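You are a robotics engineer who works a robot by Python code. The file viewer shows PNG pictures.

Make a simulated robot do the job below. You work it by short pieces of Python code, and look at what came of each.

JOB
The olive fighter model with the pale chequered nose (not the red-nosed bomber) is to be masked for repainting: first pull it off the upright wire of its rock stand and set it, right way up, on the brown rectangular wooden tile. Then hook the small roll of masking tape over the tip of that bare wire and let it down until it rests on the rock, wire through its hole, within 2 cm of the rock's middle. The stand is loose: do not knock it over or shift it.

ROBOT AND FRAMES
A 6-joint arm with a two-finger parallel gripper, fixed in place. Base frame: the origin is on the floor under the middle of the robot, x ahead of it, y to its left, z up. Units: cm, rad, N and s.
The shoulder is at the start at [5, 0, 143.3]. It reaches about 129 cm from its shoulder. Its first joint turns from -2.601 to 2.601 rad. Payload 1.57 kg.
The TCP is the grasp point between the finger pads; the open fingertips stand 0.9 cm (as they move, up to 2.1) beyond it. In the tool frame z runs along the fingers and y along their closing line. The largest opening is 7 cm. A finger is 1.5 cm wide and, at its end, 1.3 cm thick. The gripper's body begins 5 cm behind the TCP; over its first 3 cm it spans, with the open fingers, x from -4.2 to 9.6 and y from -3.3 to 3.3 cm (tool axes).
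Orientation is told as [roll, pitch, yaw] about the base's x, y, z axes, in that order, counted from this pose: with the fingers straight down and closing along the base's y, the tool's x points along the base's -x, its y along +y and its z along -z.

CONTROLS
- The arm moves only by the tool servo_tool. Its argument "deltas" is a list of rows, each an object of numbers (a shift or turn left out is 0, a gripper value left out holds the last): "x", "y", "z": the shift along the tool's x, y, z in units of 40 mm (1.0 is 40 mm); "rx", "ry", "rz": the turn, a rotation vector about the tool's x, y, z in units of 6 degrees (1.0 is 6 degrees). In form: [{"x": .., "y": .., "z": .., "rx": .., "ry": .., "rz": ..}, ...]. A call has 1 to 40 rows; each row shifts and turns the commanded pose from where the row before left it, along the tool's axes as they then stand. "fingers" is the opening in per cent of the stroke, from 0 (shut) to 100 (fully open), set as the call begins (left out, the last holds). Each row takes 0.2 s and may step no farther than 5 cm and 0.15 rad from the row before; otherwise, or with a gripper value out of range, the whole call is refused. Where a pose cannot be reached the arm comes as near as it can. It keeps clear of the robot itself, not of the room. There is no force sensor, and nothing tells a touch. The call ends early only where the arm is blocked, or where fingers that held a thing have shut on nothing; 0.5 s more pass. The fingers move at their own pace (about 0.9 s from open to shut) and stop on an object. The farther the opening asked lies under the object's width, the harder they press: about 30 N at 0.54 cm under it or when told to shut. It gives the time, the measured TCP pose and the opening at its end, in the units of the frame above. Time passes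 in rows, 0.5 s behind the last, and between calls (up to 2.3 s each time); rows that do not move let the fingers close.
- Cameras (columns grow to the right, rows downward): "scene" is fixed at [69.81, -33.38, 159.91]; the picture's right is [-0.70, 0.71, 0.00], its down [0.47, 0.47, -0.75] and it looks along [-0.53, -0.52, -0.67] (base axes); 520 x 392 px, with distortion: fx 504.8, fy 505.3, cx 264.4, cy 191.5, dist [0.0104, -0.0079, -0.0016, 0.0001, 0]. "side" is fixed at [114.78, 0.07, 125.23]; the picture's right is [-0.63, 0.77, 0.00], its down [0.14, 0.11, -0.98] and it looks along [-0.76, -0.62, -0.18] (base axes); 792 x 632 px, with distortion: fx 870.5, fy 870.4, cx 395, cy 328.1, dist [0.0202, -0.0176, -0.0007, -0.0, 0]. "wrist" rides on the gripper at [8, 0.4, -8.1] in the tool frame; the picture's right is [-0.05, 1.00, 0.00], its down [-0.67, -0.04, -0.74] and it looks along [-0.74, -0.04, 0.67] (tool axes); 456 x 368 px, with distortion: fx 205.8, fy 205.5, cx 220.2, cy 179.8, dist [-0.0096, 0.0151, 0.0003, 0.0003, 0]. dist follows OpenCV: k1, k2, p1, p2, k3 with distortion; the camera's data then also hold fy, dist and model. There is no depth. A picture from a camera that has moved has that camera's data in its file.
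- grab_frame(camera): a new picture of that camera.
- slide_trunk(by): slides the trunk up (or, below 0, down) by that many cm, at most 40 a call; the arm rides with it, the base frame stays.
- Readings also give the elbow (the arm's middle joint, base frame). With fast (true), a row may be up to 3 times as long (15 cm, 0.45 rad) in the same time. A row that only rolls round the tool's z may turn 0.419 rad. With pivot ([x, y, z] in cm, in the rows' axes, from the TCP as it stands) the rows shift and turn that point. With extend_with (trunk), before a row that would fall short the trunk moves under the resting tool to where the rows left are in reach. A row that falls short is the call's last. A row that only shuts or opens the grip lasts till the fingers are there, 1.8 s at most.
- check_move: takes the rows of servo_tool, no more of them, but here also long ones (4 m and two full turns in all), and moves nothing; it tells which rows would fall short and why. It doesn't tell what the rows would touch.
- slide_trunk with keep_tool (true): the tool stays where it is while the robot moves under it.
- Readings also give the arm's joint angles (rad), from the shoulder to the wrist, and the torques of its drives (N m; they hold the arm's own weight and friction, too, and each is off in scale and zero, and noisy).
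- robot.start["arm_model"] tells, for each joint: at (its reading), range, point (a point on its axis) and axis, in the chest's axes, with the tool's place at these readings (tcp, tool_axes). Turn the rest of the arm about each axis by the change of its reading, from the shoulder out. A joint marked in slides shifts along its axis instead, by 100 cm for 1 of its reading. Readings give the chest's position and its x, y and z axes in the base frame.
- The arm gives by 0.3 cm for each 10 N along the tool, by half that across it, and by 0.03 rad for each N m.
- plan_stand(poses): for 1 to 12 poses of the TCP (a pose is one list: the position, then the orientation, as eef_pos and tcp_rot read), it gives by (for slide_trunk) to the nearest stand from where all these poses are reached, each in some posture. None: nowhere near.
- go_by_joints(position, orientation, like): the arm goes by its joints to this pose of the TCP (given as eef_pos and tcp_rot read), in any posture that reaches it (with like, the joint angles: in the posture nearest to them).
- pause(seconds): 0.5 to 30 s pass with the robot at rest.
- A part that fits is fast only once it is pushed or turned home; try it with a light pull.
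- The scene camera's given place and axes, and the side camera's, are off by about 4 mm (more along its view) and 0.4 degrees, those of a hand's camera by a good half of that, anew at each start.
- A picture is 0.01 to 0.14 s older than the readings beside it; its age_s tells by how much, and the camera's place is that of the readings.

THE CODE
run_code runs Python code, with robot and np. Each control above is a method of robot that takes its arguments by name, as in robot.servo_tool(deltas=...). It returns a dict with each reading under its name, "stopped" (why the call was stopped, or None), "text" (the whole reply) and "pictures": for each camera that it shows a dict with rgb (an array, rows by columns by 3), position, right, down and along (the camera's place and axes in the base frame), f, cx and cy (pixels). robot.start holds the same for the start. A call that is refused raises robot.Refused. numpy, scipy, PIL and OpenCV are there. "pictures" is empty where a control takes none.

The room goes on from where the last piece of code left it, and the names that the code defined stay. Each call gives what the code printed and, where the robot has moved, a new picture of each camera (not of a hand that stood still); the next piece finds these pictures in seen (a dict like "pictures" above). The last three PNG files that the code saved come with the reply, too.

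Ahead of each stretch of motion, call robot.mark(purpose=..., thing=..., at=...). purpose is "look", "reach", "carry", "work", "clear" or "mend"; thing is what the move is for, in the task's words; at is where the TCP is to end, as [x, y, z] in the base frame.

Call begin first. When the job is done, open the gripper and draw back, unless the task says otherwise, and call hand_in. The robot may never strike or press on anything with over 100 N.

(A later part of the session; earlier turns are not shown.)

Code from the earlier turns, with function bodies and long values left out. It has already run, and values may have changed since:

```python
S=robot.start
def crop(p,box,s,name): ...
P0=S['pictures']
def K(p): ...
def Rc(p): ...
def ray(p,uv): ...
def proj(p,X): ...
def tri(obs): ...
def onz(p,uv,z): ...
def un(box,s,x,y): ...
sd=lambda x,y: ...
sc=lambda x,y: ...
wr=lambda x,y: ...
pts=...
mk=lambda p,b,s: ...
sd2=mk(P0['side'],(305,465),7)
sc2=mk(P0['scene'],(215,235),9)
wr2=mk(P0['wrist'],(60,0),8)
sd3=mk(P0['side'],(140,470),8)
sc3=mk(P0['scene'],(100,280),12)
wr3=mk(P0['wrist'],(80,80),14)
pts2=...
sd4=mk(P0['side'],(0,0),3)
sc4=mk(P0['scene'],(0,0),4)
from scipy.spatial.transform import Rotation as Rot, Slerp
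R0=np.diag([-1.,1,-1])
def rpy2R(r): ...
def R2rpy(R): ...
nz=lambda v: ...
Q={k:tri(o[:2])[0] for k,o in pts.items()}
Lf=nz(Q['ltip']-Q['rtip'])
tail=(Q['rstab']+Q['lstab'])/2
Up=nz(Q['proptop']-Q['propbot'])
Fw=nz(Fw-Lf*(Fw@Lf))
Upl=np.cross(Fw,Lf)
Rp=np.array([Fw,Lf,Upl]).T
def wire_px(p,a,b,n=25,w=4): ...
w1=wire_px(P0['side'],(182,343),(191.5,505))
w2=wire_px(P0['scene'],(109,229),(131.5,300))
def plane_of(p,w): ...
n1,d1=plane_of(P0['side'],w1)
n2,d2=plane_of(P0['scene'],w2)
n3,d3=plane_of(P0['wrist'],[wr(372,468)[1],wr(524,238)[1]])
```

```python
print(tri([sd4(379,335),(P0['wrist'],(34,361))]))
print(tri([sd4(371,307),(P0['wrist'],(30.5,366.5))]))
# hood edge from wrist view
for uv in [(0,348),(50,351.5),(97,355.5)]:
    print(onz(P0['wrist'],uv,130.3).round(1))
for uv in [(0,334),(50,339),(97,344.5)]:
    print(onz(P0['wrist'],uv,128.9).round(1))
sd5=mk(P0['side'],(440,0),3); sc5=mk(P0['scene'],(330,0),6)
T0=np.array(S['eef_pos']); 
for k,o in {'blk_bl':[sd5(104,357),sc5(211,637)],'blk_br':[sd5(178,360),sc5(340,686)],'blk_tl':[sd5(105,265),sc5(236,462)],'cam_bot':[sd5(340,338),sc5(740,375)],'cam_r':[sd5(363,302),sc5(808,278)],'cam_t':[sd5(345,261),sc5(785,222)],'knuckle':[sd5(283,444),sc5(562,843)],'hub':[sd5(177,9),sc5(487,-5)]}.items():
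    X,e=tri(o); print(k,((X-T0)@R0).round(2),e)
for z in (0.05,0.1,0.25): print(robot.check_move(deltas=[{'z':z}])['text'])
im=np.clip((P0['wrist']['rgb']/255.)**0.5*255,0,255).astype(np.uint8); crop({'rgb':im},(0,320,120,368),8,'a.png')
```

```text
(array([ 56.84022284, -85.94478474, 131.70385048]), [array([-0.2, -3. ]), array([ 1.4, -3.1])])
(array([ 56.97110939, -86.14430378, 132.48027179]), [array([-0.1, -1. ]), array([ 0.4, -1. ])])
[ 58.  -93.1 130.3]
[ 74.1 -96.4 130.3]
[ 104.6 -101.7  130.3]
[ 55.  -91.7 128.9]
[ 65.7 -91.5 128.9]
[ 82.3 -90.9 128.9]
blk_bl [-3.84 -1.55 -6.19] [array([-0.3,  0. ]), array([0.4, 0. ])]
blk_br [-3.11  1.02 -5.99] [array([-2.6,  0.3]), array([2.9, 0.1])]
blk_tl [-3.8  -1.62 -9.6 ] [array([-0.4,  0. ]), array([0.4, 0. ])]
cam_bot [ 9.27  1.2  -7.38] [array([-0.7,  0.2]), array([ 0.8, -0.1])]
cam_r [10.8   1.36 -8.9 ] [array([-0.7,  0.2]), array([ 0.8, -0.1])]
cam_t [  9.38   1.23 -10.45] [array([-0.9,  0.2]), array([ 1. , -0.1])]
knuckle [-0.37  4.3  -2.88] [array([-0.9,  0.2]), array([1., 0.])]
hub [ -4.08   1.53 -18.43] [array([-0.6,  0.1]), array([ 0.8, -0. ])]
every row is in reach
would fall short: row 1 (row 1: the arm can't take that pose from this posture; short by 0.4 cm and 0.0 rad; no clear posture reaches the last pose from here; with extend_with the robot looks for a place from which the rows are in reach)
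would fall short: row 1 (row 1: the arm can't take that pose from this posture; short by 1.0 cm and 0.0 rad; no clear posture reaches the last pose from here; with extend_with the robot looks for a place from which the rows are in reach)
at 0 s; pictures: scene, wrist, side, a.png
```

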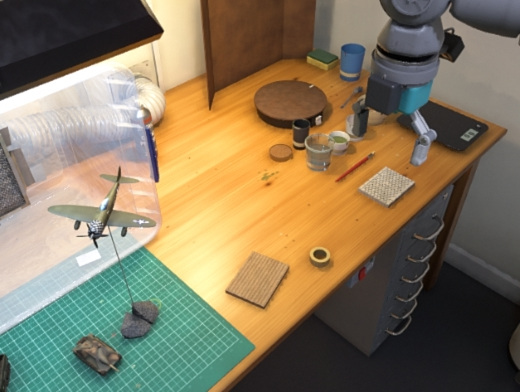

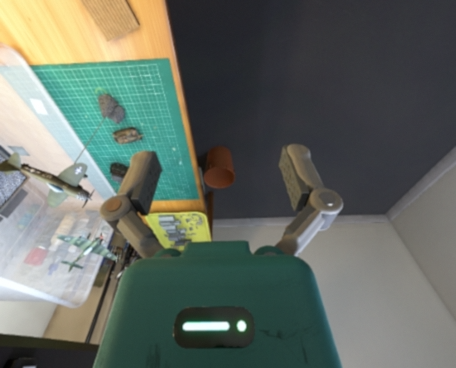

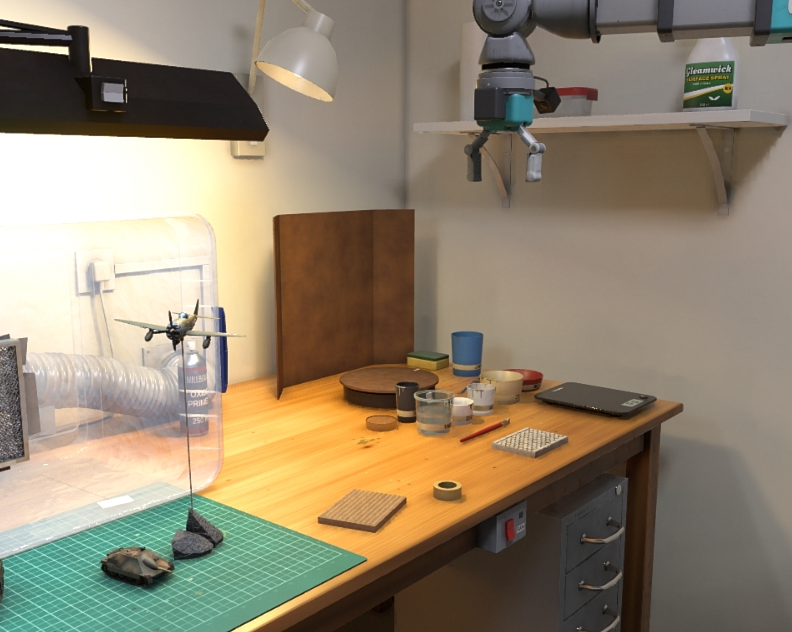

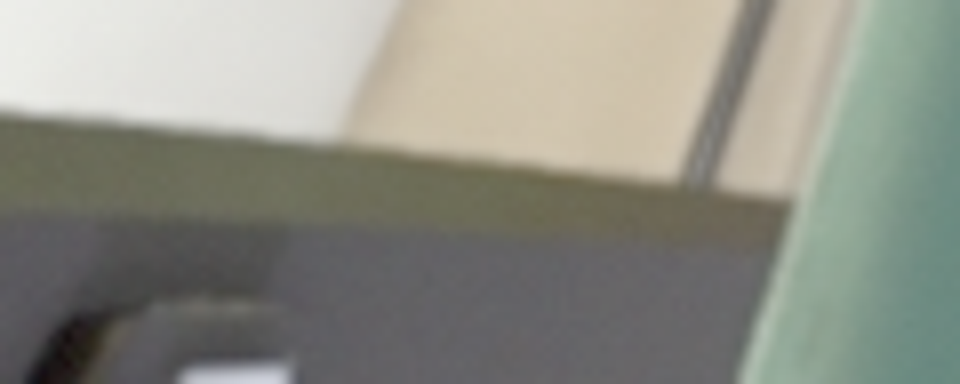

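```python
LW=18.61
def plane_frame(head,pitch,bank):
    return Rot.from_euler('ZYX',np.radians([head,-pitch,bank])).as_matrix()
Rp=plane_frame(40,1.9,-7.8); print(Rp.T)
def tool_in_plane(th):
    c,s=np.cos(np.radians(th)),np.sin(np.radians(th))
    return np.array([[-c,0,s],[0,1,0],[-s,0,-c]]).T
Rg=Rp@tool_in_plane(35)
Op=np.array([51.8,-86.5,106.1])
Tg=Op+Rp@np.array([-7.2,0,0.9])
Wg=Tg-LW*Rg[:,2]
print(Tg,R2rpy(Rg),Wg)
print(robot.plan_stand(poses=[list(Tg)+list(R2rpy(Rg))])['text'])
robot.mark(purpose='reach',thing='olive fighter model',at=[float(v) for v in Tg.round(1)])
r=robot.slide_trunk(by=float(Wg[2]+4.0-(124.63+LW)))
print(r['text'])
```

```text
[[ 0.76562328  0.64243422  0.03315518]
 [-0.63339349  0.76184921 -0.13564096]
 [-0.11239964  0.0828496   0.99020314]]
[ 46.18635268 -91.05096171 106.75246554] [-0.16196327  0.57138559  0.60545552] [ 52.64534549 -82.93045939 122.2014446 ]
by: None
t: 2.4
eef_pos: [25.53, -56.59, 107.72]
tcp_rot: [0.0, -0.001, -0.002]
width: 6.97
joint angles: [1.223, 0.0, 0.075, 0.049, 0.0, -1.571, -1.223]
joint torques: [0.19, 0.06, 0.01, 0.03, -0.03, 0.0, -0.01]
elbow: [22.0, -47.25, 126.46]
trunk travel left (down, up): [-75.7, 21.3]
chest position: [-0.12, -0.06, 126.24]
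chest axes: [[1.0, 0.0, 0.0001], [0.0, 1.0, 0.0], [-0.0001, 0.0, 1.0]]
at 2 s; pictures: scene, wrist, side
```

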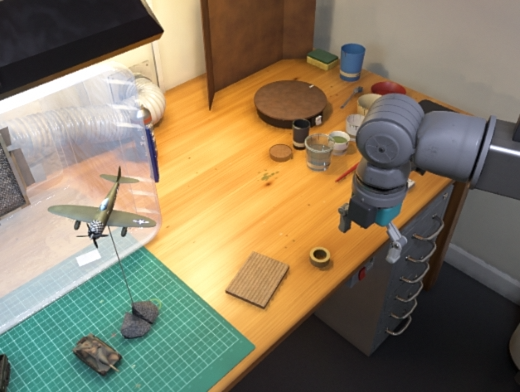

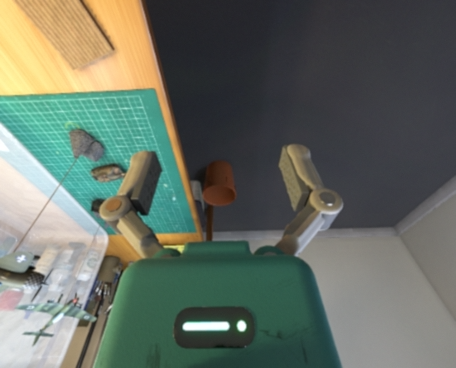

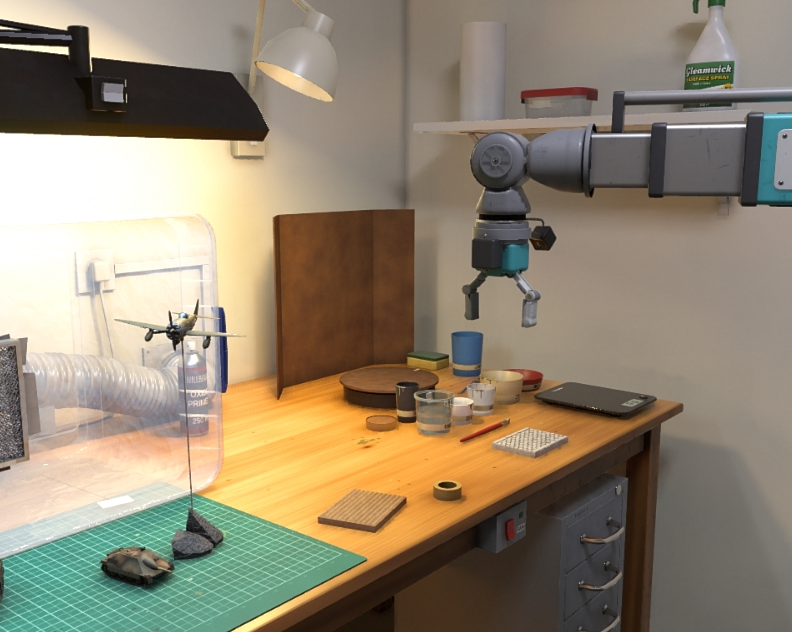

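```python
P1=seen; r1=r
def pose(r): return np.array(r['eef_pos'],float), rpy2R(r['tcp_rot'])
def rows_from(poses):
    rows=[]
    for (p,R),(q,Rn) in zip(poses[:-1],poses[1:]):
        d=R.T@(q-p)/4; rv=np.degrees(Rot.from_matrix(R.T@Rn).as_rotvec())/6
        rows.append(dict(zip(['x','y','z','rx','ry','rz'],[float(v) for v in list(d)+list(rv)])))
    return rows
def level_path(p,R,q,Rn,n,via=None,rot_span=(0,1)):
    """wrist centre stays at its height; q gives the TCP's x,y"""
    W0=p-LW*R[:,2]; W1=np.array(q,float)-LW*Rn[:,2]; W1[2]=W0[2]
    sl=Slerp([0,1],Rot.from_matrix([R,Rn])); out=[]
    for t in np.linspace(0,1,n+1):
        s=0.35*t+0.65*(3*t*t-2*t**3)
        if via is None: W=W0+(W1-W0)*s
        else:
            V=np.array([via[0],via[1],W0[2]]); W=(1-s)**2*W0+2*s*(1-s)*V+s*s*W1
        Ri=sl(np.clip((s-rot_span[0])/(rot_span[1]-rot_span[0]),0,1)).as_matrix()
        out.append((W+LW*Ri[:,2],Ri))
    return out
p,R=pose(r)
Th=Tg+np.array([0,0,4.1])
back=nz([p[0]-Th[0],p[1]-Th[1],0])
path=level_path(p,R,Th+back*11,Rg,12)
rows=rows_from(path)
c=robot.check_move(deltas=rows)['text']; print(c)
if 'every row' in c:
    r=robot.servo_tool(deltas=rows,fingers=60); print(r['text']); print(path[-1][0],R2rpy(path[-1][1]))
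```

```text
every row is in reach
t: 5.4
eef_pos: [40.58, -81.68, 110.8]
tcp_rot: [-0.16, 0.573, 0.608]
width: 4.12
joint angles: [1.051, 0.0, 0.195, 0.171, -0.559, -1.363, -1.646]
joint torques: [-0.02, 0.06, -0.28, -0.41, -0.68, 0.34, 0.04]
elbow: [42.03, -64.85, 126.52]
joints allow a turn about the tool's z of: [4.538, -1.222]
trunk travel left (down, up): [-75.7, 21.3]
chest position: [-0.1, -0.07, 126.25]
chest axes: [[1.0, 0.0, -0.0001], [0.0, 1.0, 0.0001], [0.0001, -0.0001, 1.0]]
[ 40.5309713  -81.61609756 110.88101164] [-0.16196327  0.57138559  0.60545552]
at 5 s; pictures: scene, wrist, side
```

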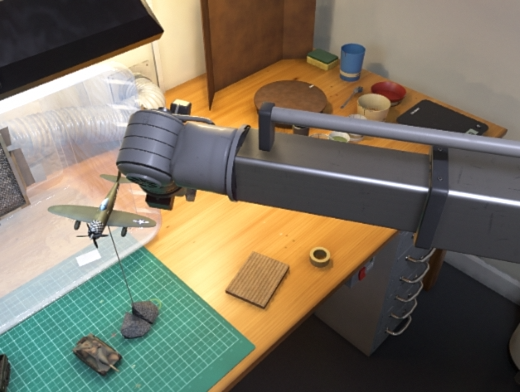

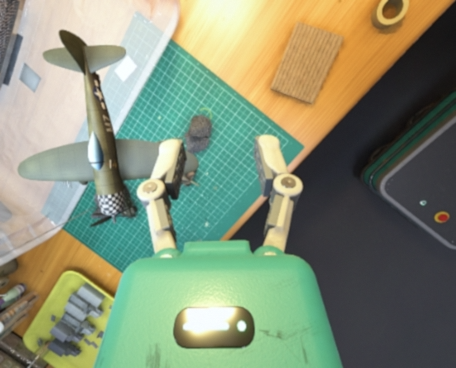

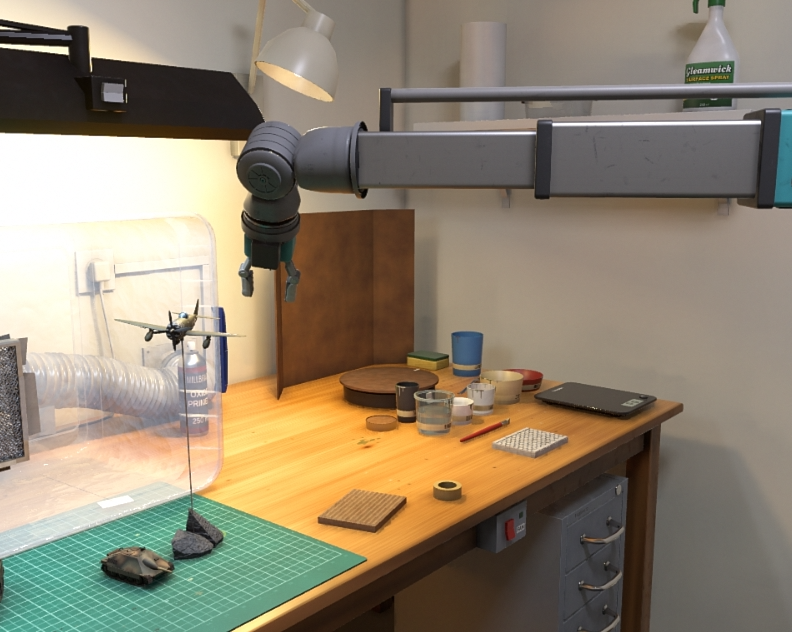

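```python
P2=seen; r2=r
crop(P2['wrist'],(10,20,210,240),5,'a.png')
crop(P2['wrist'],(260,0,420,110),7,'b.png')
crop(P1['wrist'],(0,200,110,350),7,'c.png')
for k,o in pts.items():
    X=tri(o)[0]; print(k,((proj(P2['wrist'],X)[0]-[10,20]+.5)*5).round(0))
```

```text
spinner [530. 979.]
rtip [ 55. 746.]
ltip [949. 682.]
fin [259.  14.]
rstab [184. 154.]
lstab [591. 131.]
canopy [423. 651.]
rwheel [371. 759.]
lwheel [728. 745.]
proptop [ 417. 1011.]
propbot [616. 902.]
at 5 s; pictures: a.png, b.png, c.png
```

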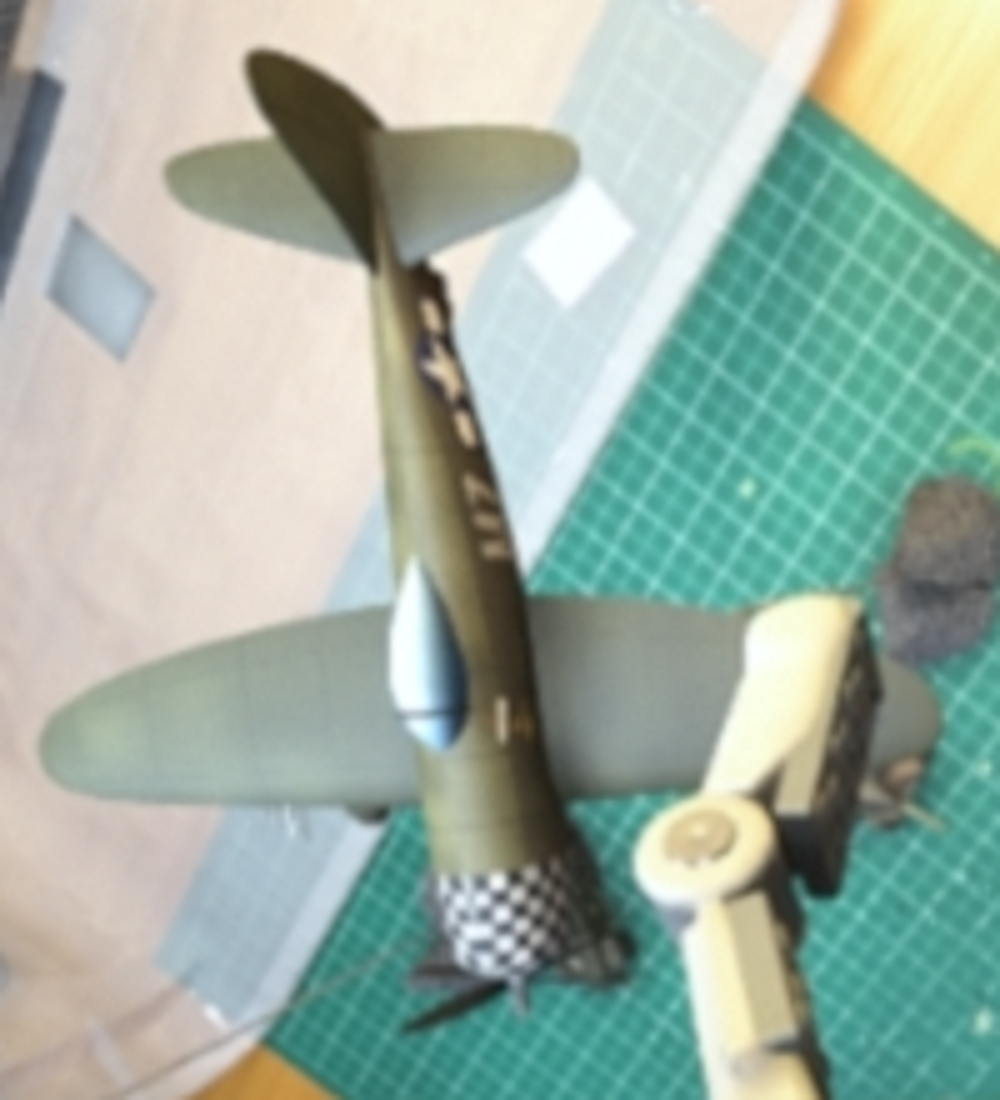

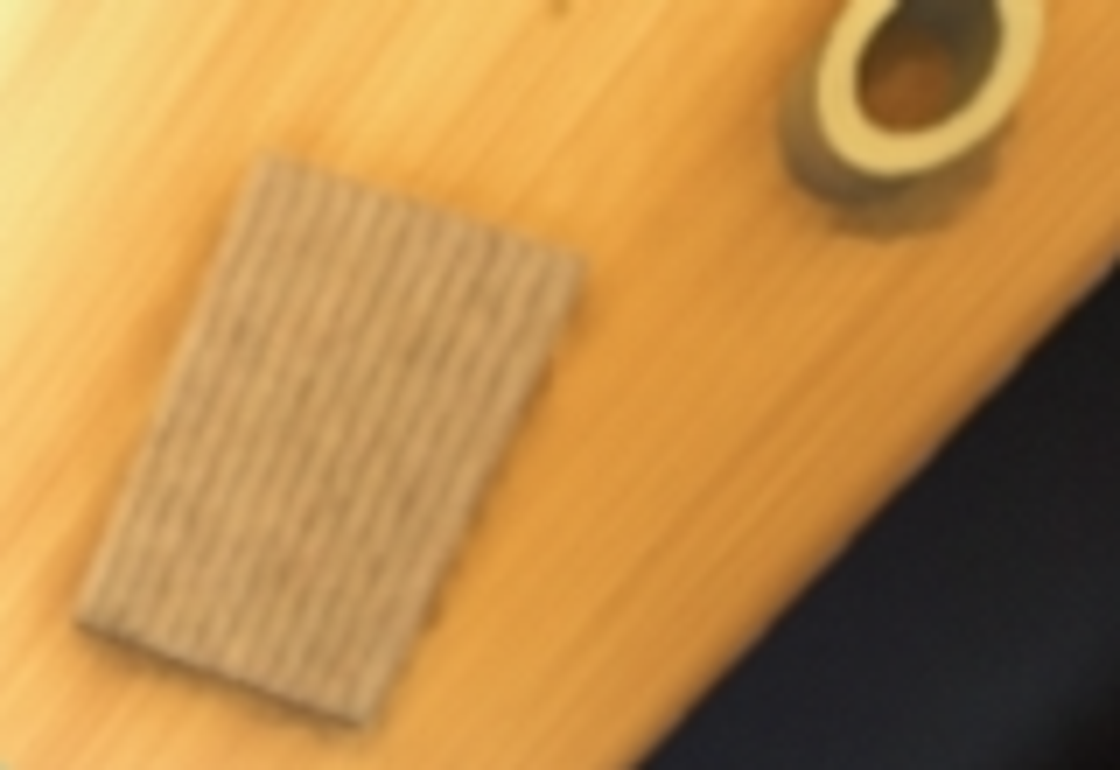

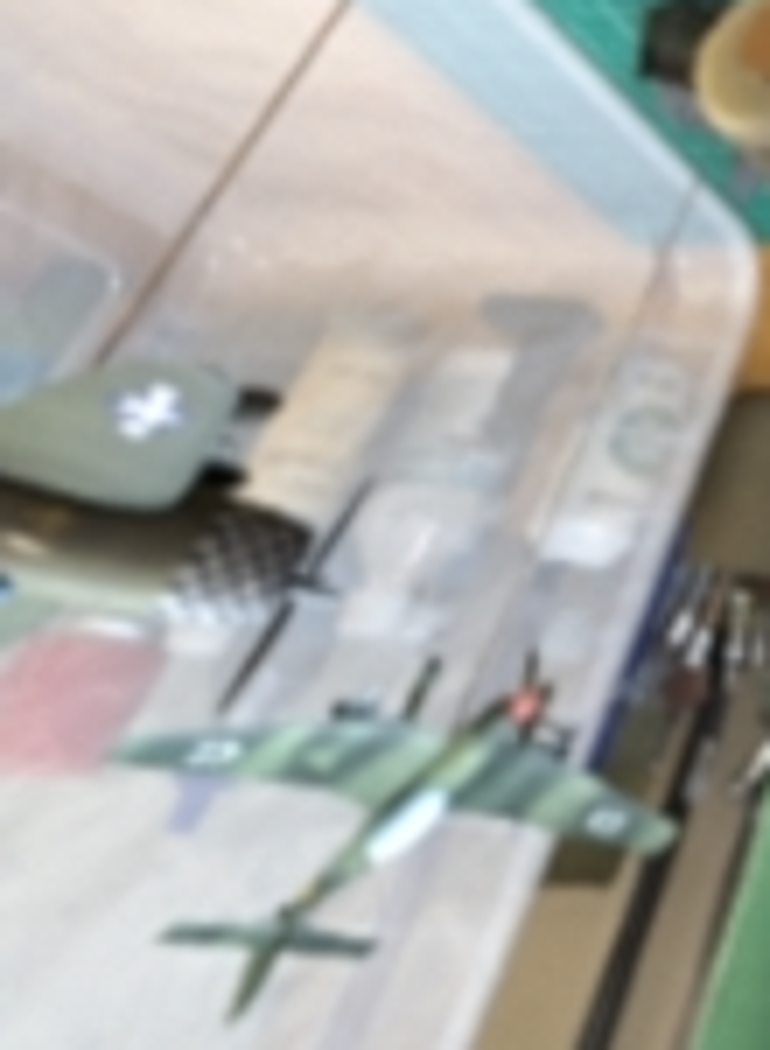

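```python
from scipy.optimize import least_squares
frames={'side':P0['side'],'scene':P0['scene'],'w0':P0['wrist'],'w1':P1['wrist'],'w2':P2['wrist']}
reads={'w0':S,'w1':r1,'w2':r2}
def fname(p):
    for k,v in frames.items():
        if v is p: return k
OBS={}
def add(k,*o):
    for p,uv in o: OBS.setdefault(k,{})[fname(p)]=np.array(uv,float)
for d in (pts,pts2):
    for k,o in d.items():
        if k not in('speck','canopy'): add(k,*o)
wa=mk(P2['wrist'],(10,20),5); wb=mk(P2['wrist'],(260,0),7); wc=mk(P1['wrist'],(0,200),7)
add('spinner',wa(524,1011),wc(338,592)); add('rtip',wa(38,750)); add('ltip',wa(944,712),wc(180,356)); add('fin',wa(254,55)); add('rstab',wa(163,176)); add('lstab',wa(581,157)); add('proptop',wa(402,1030),wc(220,710))
add('t1',wb(76,615)); add('t2',wb(371,724)); add('t3',wb(586,262)); add('t4',wb(262,150))
for k in('ltip','rtip','lstab'): OBS[k].pop('w0',None)
OBS['ltip'].pop('w1')
for k in ('w0','w1','w2'):
    p,R=pose(reads[k]); f=frames[k]; print(k,(R.T@(f['position']-p)).round(3),(Rc(f)@R).round(4).tolist())
crop(P2['wrist'],(125,120,315,260),6,'a.png')
crop(P1['wrist'],(90,130,350,260),5,'b.png')
crop(P1['wrist'],(0,0,200,190),6,'c.png')
```

```text
w0 [ 7.952  0.234 -8.218] [[-0.0523, 0.9986, -0.0002], [-0.6681, -0.0351, -0.7432], [-0.7422, -0.0387, 0.6691]]
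w1 [ 7.883  0.284 -8.008] [[-0.0515, 0.9987, 0.0016], [-0.6674, -0.0332, -0.744], [-0.7429, -0.0394, 0.6682]]
w2 [ 7.973  0.519 -8.206] [[-0.0542, 0.9985, 0.0025], [-0.6647, -0.0342, -0.7463], [-0.7451, -0.042, 0.6656]]
at 5 s; pictures: a.png, b.png, c.png
```

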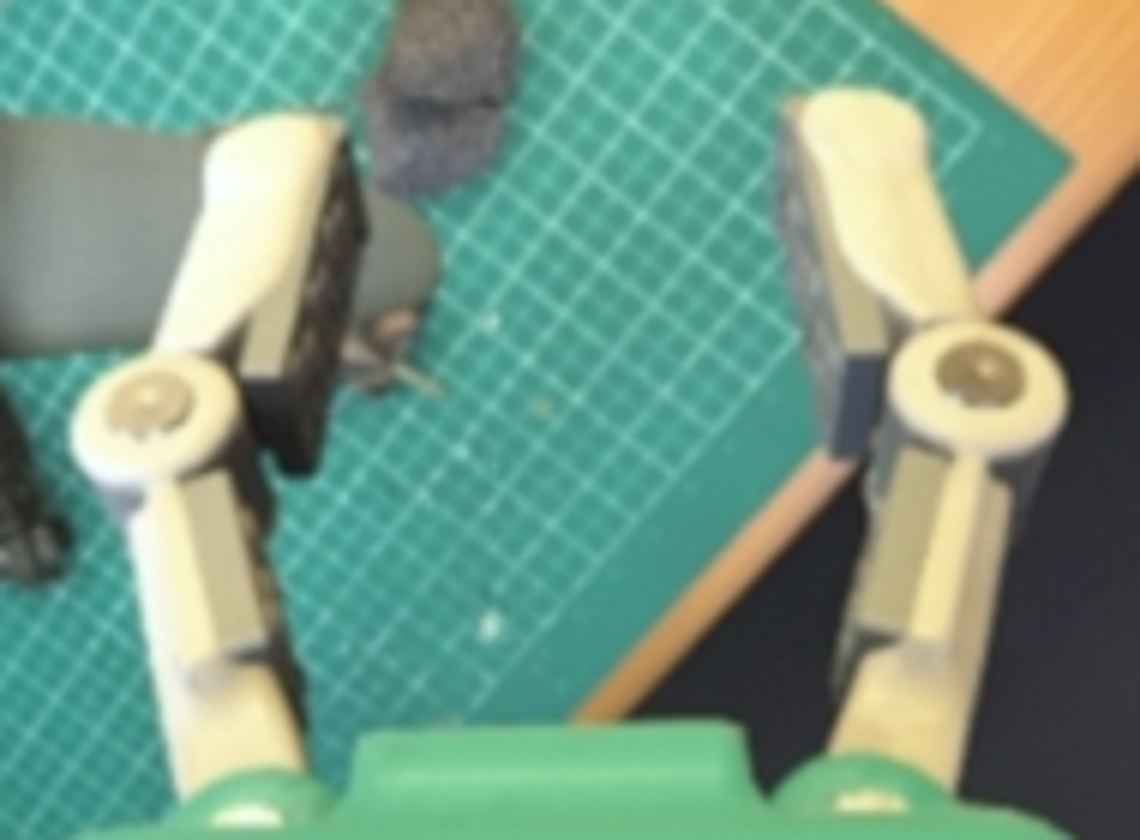

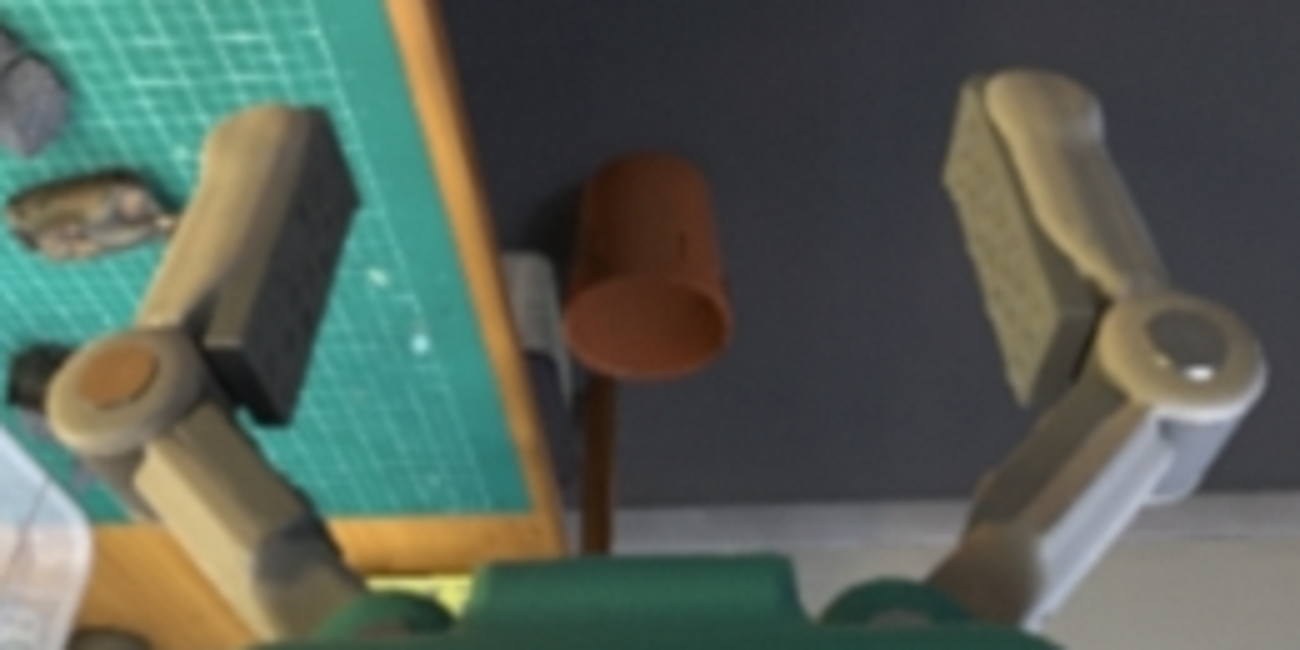

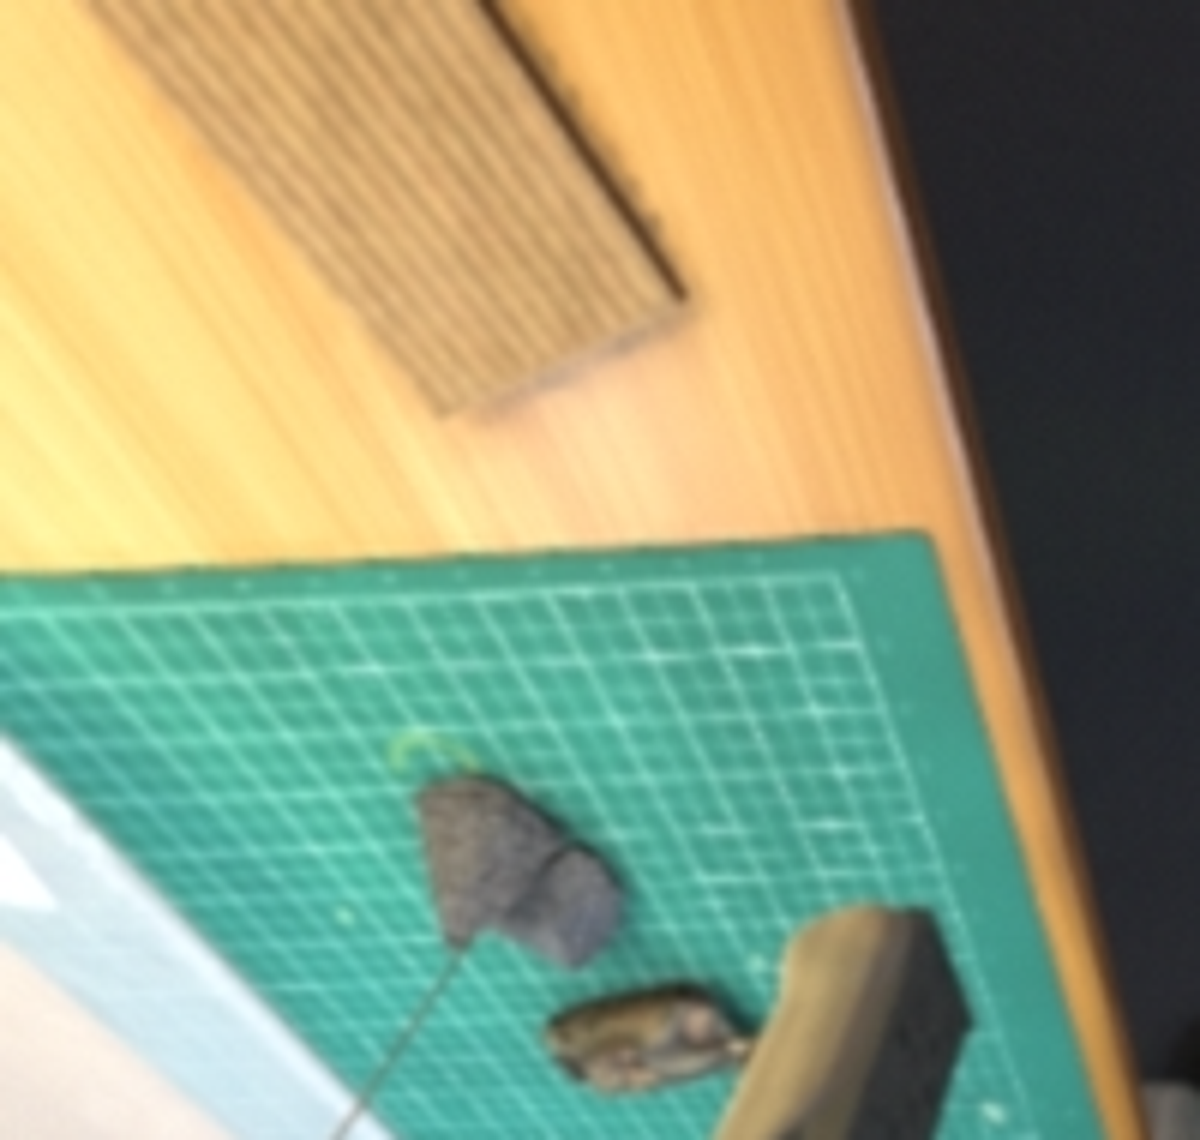

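```python
wd=mk(P2['wrist'],(125,120),6); we=mk(P1['wrist'],(90,130),5); wf=mk(P1['wrist'],(0,0),6)
add('matcorner',wd(1077,160),wf(932,530)); add('t1',wf(439,419)); add('t2',wf(682,304)); add('wirebase',wf(460,945))
add('gridc',wd(981,127),wf(836,571),wr2(776,513)); add('sp1',wd(490,626),we(421,344)); add('sp2',wd(493,321),we(378,276)); add('sp3',wa(747,487),wf(345,915),wr3(87,513))
SYM=[(wd(281,380)[1],wd(847,356)[1],4.15),(wd(315,472)[1],wd(832,460)[1],4.15),(we(243,347)[1],we(1061,318)[1],6.97),(we(288,424)[1],we(1024,406)[1],6.97),(we(360,201)[1],we(942,180)[1],6.97),(we(324,107)[1],we(966,80)[1],6.97)]
Mp=np.array([7.96,0.37,-8.13])
MR=Rot.from_matrix([Rc(frames[k])@pose(reads[k])[1] for k in reads]).mean().as_matrix()
def withpose(f,pos,Rm):
    g=dict(f); g['position']=np.array(pos); g['right'],g['down'],g['along']=Rm; return g
def adj(f,d):  # correction in the camera's own axes
    Rm=Rc(f); return withpose(f,f['position']+Rm.T@d[:3],Rot.from_rotvec(d[3:]).as_matrix()@Rm)
toolcam=withpose(P0['wrist'],Mp,MR)
SIG={}
def bundle(verbose=True):
    names=[k for k in OBS if len(OBS[k])>1]; wn=[k for k in frames if k[0]=='w']
    X0=np.array([tri([(frames[f],uv) for f,uv in OBS[k].items()])[0] for k in names])
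    n0=18+6*len(wn)
    def unpack(x):
        F={'side':adj(frames['side'],x[:6]),'scene':adj(frames['scene'],x[6:12])}
        for i,k in enumerate(wn): F[k]=adj(frames[k],x[12:18]+x[18+6*i:24+6*i])
        return F,x[n0:n0+2*len(SYM)].reshape(-1,2),x[n0+2*len(SYM):].reshape(-1,3)
    idx={f:[i for i,k in enumerate(names) if f in OBS[k]] for f in frames}
    def res(x):
        F,sy,X=unpack(x); o=[x[:6]/([.3,.3,.5]+[.005]*3),x[6:12]/([.3,.3,.5]+[.005]*3),x[12:18]/([.2,.2,.3]+[.003]*3),(x[18:n0].reshape(-1,6)/([.05]*3+[.0015]*3)).ravel()]
        for f,ii in idx.items():
            if ii: o.append(((proj(F[f],X[ii])-np.array([OBS[names[i]][f] for i in ii]))/np.array([[SIG.get(names[i],0.45)] for i in ii])).ravel())
        tc=adj(toolcam,x[12:18])
        for (a,b,w),(xx,zz) in zip(SYM,sy): o.append((proj(tc,[[xx,-w/2,zz],[xx,w/2,zz]])-np.array([a,b])).ravel()/0.5)
        return np.concatenate(o)
    x0=np.concatenate([np.zeros(n0),np.zeros(2*len(SYM)),X0.ravel()])
    s=least_squares(res,x0,loss='soft_l1',f_scale=2.0,x_scale='jac'); F,sy,X=unpack(s.x)
    if verbose:
        print(s.x[:n0].reshape(-1,6).round(3)); print(sy.round(2).tolist())
        for k,v in zip(names,X): print(k,v.round(2),{f:(proj(F[f],v)[0]-uv).round(1).tolist() for f,uv in OBS[k].items()})
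    return F,dict(zip(names,X)),s.x
SIG.update(fin=1,rtip=.7,ltip=.7,wirebase=1)
np.set_printoptions(suppress=True,linewidth=160)
F,X,xs=bundle()
```

```text
[[ 0.173 -0.037  0.163  0.001  0.003 -0.001]
 [-0.08   0.323 -0.359  0.001  0.    -0.001]
 [ 0.078  0.008  0.15   0.004 -0.002 -0.002]
 [ 0.016  0.012  0.001  0.    -0.001  0.   ]
 [-0.016  0.004 -0.002 -0.     0.002 -0.   ]
 [ 0.005 -0.016  0.005  0.001 -0.001  0.   ]]
[[1.07, -2.06], [-0.12, -2.08], [0.85, -2.74], [-0.45, -2.74], [-0.83, 0.65], [0.68, 0.63]]
spinner [ 52.3  -86.04 106.14] {'side': [0.2, -0.0], 'scene': [-0.1, 2.0], 'w0': [0.7, 0.5], 'w2': [0.1, -0.5], 'w1': [-0.7, 0.6]}
rtip [ 53.84 -95.8  106.54] {'side': [-0.2, 0.3], 'scene': [0.1, -1.1], 'w2': [0.2, 0.2]}
ltip [ 43.2  -83.21 104.43] {'side': [0.0, -0.2], 'scene': [0.1, 0.3], 'w2': [-0.1, -0.1]}
fin [ 40.92 -95.43 107.65] {'side': [0.7, 0.6], 'scene': [0.3, 0.3], 'w2': [-0.5, 0.1]}
rstab [ 43.71 -97.77 105.95] {'side': [-0.2, 0.0], 'scene': [0.1, -0.5], 'w2': [0.1, 0.1]}
lstab [ 39.53 -92.73 105.1 ] {'side': [0.3, -0.0], 'scene': [-0.1, 0.4], 'w2': [-0.2, -0.0]}
rwheel [ 51.86 -91.48 104.64] {'side': [-0.1, -0.0], 'scene': [0.1, 0.0]}
lwheel [ 47.29 -86.03 103.72] {'side': [-0.2, -0.0], 'scene': [0.2, 0.0]}
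proptop [ 51.97 -86.84 108.43] {'side': [0.0, -0.2], 'scene': [-0.4, -0.3], 'w0': [-0.2, -0.0], 'w2': [0.2, -0.1], 'w1': [0.4, 0.1]}
propbot [ 51.87 -86.22 103.53] {'side': [-0.0, -0.0], 'scene': [0.0, 0.0]}
t1 [ 30.76 -83.44  76.12] {'side': [0.2, -0.1], 'scene': [-0.0, -0.3], 'w0': [0.1, -0.0], 'w2': [-0.6, -0.1], 'w1': [0.3, -0.1]}
t2 [ 28.16 -74.88  76.13] {'side': [-0.1, -0.0], 'scene': [0.1, -0.3], 'w0': [0.1, -0.3], 'w2': [-0.3, 0.3], 'w1': [0.1, 0.0]}
t3 [ 16.93 -78.42  76.17] {'side': [-0.5, 0.1], 'scene': [0.1, 0.1], 'w2': [0.5, -0.1]}
t4 [ 19.54 -86.82  76.24] {'side': [-0.3, -0.0], 'scene': [0.1, 0.2], 'w2': [0.1, -0.1]}
tapetop [ 10.5  -75.38  76.98] {'side': [-0.0, 0.0], 'scene': [0.0, 0.0]}
wirebase [ 47.31 -90.56  80.8 ] {'side': [-0.5, -0.6], 'scene': [0.5, 1.1], 'w0': [-0.3, -0.6], 'w1': [-0.1, -0.0]}
rockA [ 51.4  -89.07  75.46] {'side': [0.3, 0.1], 'scene': [-0.4, -0.1]}
rockB [ 45.83 -87.9   75.51] {'side': [0.1, 0.0], 'scene': [-0.1, -0.0]}
rockC [ 48.49 -92.03  77.86] {'side': [-0.1, -0.0], 'scene': [0.2, 0.0]}
matcorner [ 35.23 -70.09  75.24] {'side': [0.3, 0.1], 'scene': [-0.1, -0.1], 'w0': [-0.0, 0.2], 'w2': [-0.0, -0.1], 'w1': [-0.2, 0.2]}
dot1 [ 12.93 -83.11  75.15] {'side': [0.0, 0.0], 'scene': [-0.0, -0.0]}
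dot2 [ 10.15 -83.25  75.12] {'side': [0.0, 0.0], 'scene': [-0.0, -0.0]}
dot3 [ 10.16 -85.45  75.21] {'side': [0.0, 0.0], 'scene': [-0.0, -0.0]}
gridc [ 36.35 -73.51  75.42] {'w2': [0.0, -0.4], 'w1': [0.5, 0.2], 'w0': [-0.3, -0.0]}
sp1 [ 66.08 -73.19  77.99] {'w2': [0.0, 14.4], 'w1': [-1.2, -3.5]}
sp2 [ 63.58 -75.62  75.3 ] {'w2': [0.0, 47.4], 'w1': [-1.1, -1.7]}
sp3 [ 49.82 -99.4   75.68] {'w2': [-0.0, -0.3], 'w1': [0.2, 0.2], 'w0': [0.0, -0.0]}
at 5 s; pictures: none, as the robot has not moved
```

```python
OBS.pop('sp1');OBS.pop('sp2');OBS['spinner'].pop('scene')
F,X,xs=bundle(False)
def fitplane(X):
    L=nz(X['ltip']-X['rtip']+X['lstab']-X['rstab']); f=nz(X['spinner']-(X['lstab']+X['rstab'])/2)
    u=nz(np.cross(f,L)); print('skew',np.degrees(f@L)); return X['spinner'],np.array([f,np.cross(u,f),u]).T
Op,Rp=fitplane(X); print(Op,np.degrees(Rot.from_matrix(Rp).as_euler('ZYX')))
for k in pts:
    if k in X: print(k,((X[k]-Op)@Rp).round(2))
def onpl(f,uv,z):
    o,d=ray(f,uv); o=(o-Op)@Rp; d=d@Rp; return o+d*(z-o[2])/d[2]
for n,uv,z in [('TE l',(532,597),-1.1),('TE r',(390,603),-1.0),('LE l',(565,800),-1.0),('canopy rear',(415,555),.9),('canopy front',(445,750),.9)]: print(n,onpl(F['w2'],wa(*uv)[1],z).round(2))
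Rg=Rp@tool_in_plane(35)
Tg=Op+Rp@np.array([-7.7,0,0.5]); print(Tg,Tg-LW*Rg[:,2])
p,R=path[-1]
pm,Rm=pose(r); p=(p+pm)/2
path=level_path(p,R,Tg,Rg,6); rows=rows_from(path); print(path[-1][0])
c=robot.check_move(deltas=rows)['text']; print(c)
if 'every row' in c:
    r=robot.servo_tool(deltas=rows,fingers=50); print(r['text']); print(path[-1][0],R2rpy(path[-1][1]))
```

```text
skew 0.31875087239371286
[ 52.37541898 -85.95336985 106.17960368] [40.64138657 -2.31408032 -7.27516048]
spinner [0. 0. 0.]
rtip [-5.21 -8.38 -0.43]
ltip [-5.16  8.2  -0.42]
fin [-14.68   0.05   2.18]
rstab [-14.16  -3.29   0.01]
lstab [-14.08   3.29  -0.01]
rwheel [-4.06 -3.64 -1.8 ]
lwheel [-4.01  3.53 -1.81]
proptop [-0.72 -0.66  2.29]
propbot [-0.68  0.47 -2.54]
TE l [-7.5   0.81 -1.1 ]
TE r [-7.52 -1.76 -1.  ]
LE l [-3.76  0.86 -1.  ]
canopy rear [-8.25  0.1   0.9 ]
canopy front [-5.09 -0.    0.9 ]
[ 46.48097995 -90.92946143 106.36426841] [ 52.85334936 -82.91558439 121.90462821]
[ 46.48097995 -90.92946143 110.74912507]
every row is in reach
t: 7.2
eef_pos: [46.74, -91.07, 110.73]
tcp_rot: [-0.146, 0.566, 0.623]
width: 3.48
joint angles: [1.045, 0.0, 0.251, 0.229, -0.55, -1.374, -1.655]
joint torques: [0.06, 0.06, -0.03, -0.04, -0.68, 0.33, 0.0]
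elbow: [48.38, -74.33, 125.93]
joints allow a turn about the tool's z of: [0.0, 0.0]
trunk travel left (down, up): [-75.7, 21.3]
chest position: [-0.11, -0.06, 126.25]
chest axes: [[1.0, 0.0, 0.0], [0.0, 1.0, 0.0], [0.0, 0.0, 1.0]]
[ 46.48097995 -90.92946143 110.74912507] [-0.15038072  0.56500455  0.62321941]
at 7 s; pictures: scene, wrist, side
```

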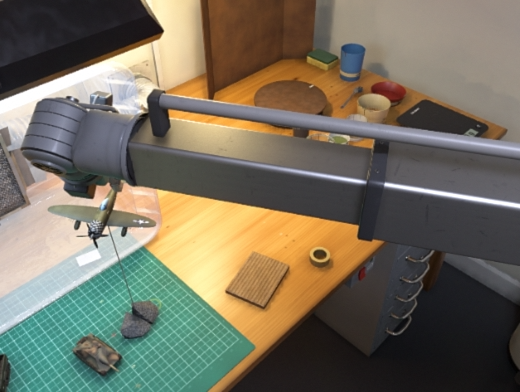

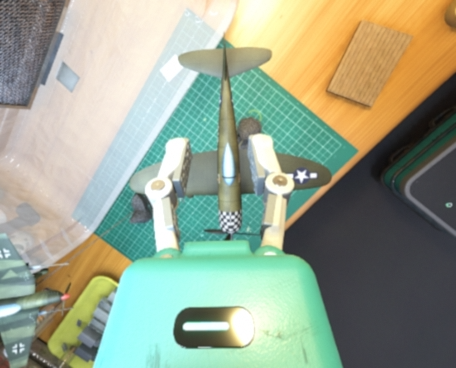

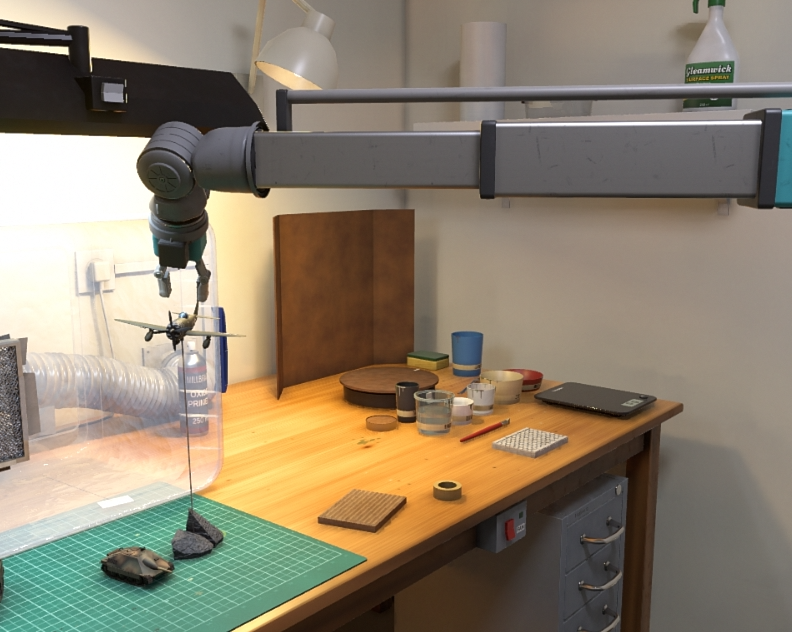

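```python
P3=seen; r3=r; frames['w3']=P3['wrist']; reads['w3']=r
crop(P3['wrist'],(120,35,345,250),5,'a.png')
crop(P3['wrist'],(300,0,456,170),6,'b.png')
crop(P3['side'],(100,230,260,380),7,'c.png')
def tool_from_cam(f):
    R=Rc(f).T@MR; return f['position']-R@Mp,R
for k in reads:
    p,R=tool_from_cam(frames[k]); print(k,p.round(2),R2rpy(R).round(4),reads[k]['eef_pos'],reads[k]['tcp_rot'])
f=adj(P3['wrist'],xs[12:18])
for k in pts:
    if k in X: print(k,((proj(f,X[k])[0]-[120,35]+.5)*5).round(0))
```

```text
w0 [ 25.57 -56.75 124.7 ] [ 0.0016  0.0008 -0.0016] [25.58, -56.63, 124.63] [0.0, -0.001, -0.002]
w1 [ 25.6  -56.67 107.59] [-0.0003 -0.0002 -0.0009] [25.53, -56.59, 107.72] [0.0, -0.001, -0.002]
w2 [ 40.54 -81.54 110.86] [-0.162   0.5702  0.6067] [40.58, -81.68, 110.8] [-0.16, 0.573, 0.608]
w3 [ 46.65 -91.07 110.67] [-0.1462  0.5637  0.6199] [46.74, -91.07, 110.73] [-0.146, 0.566, 0.623]
spinner [ 574. 1034.]
rtip [ 57. 753.]
ltip [1074.  713.]
fin [544.   0.]
rstab [305. 129.]
lstab [778. 106.]
rwheel [359. 785.]
lwheel [761. 770.]
proptop [ 534. 1072.]
propbot [591. 933.]
at 7 s; pictures: a.png, b.png, c.png
```

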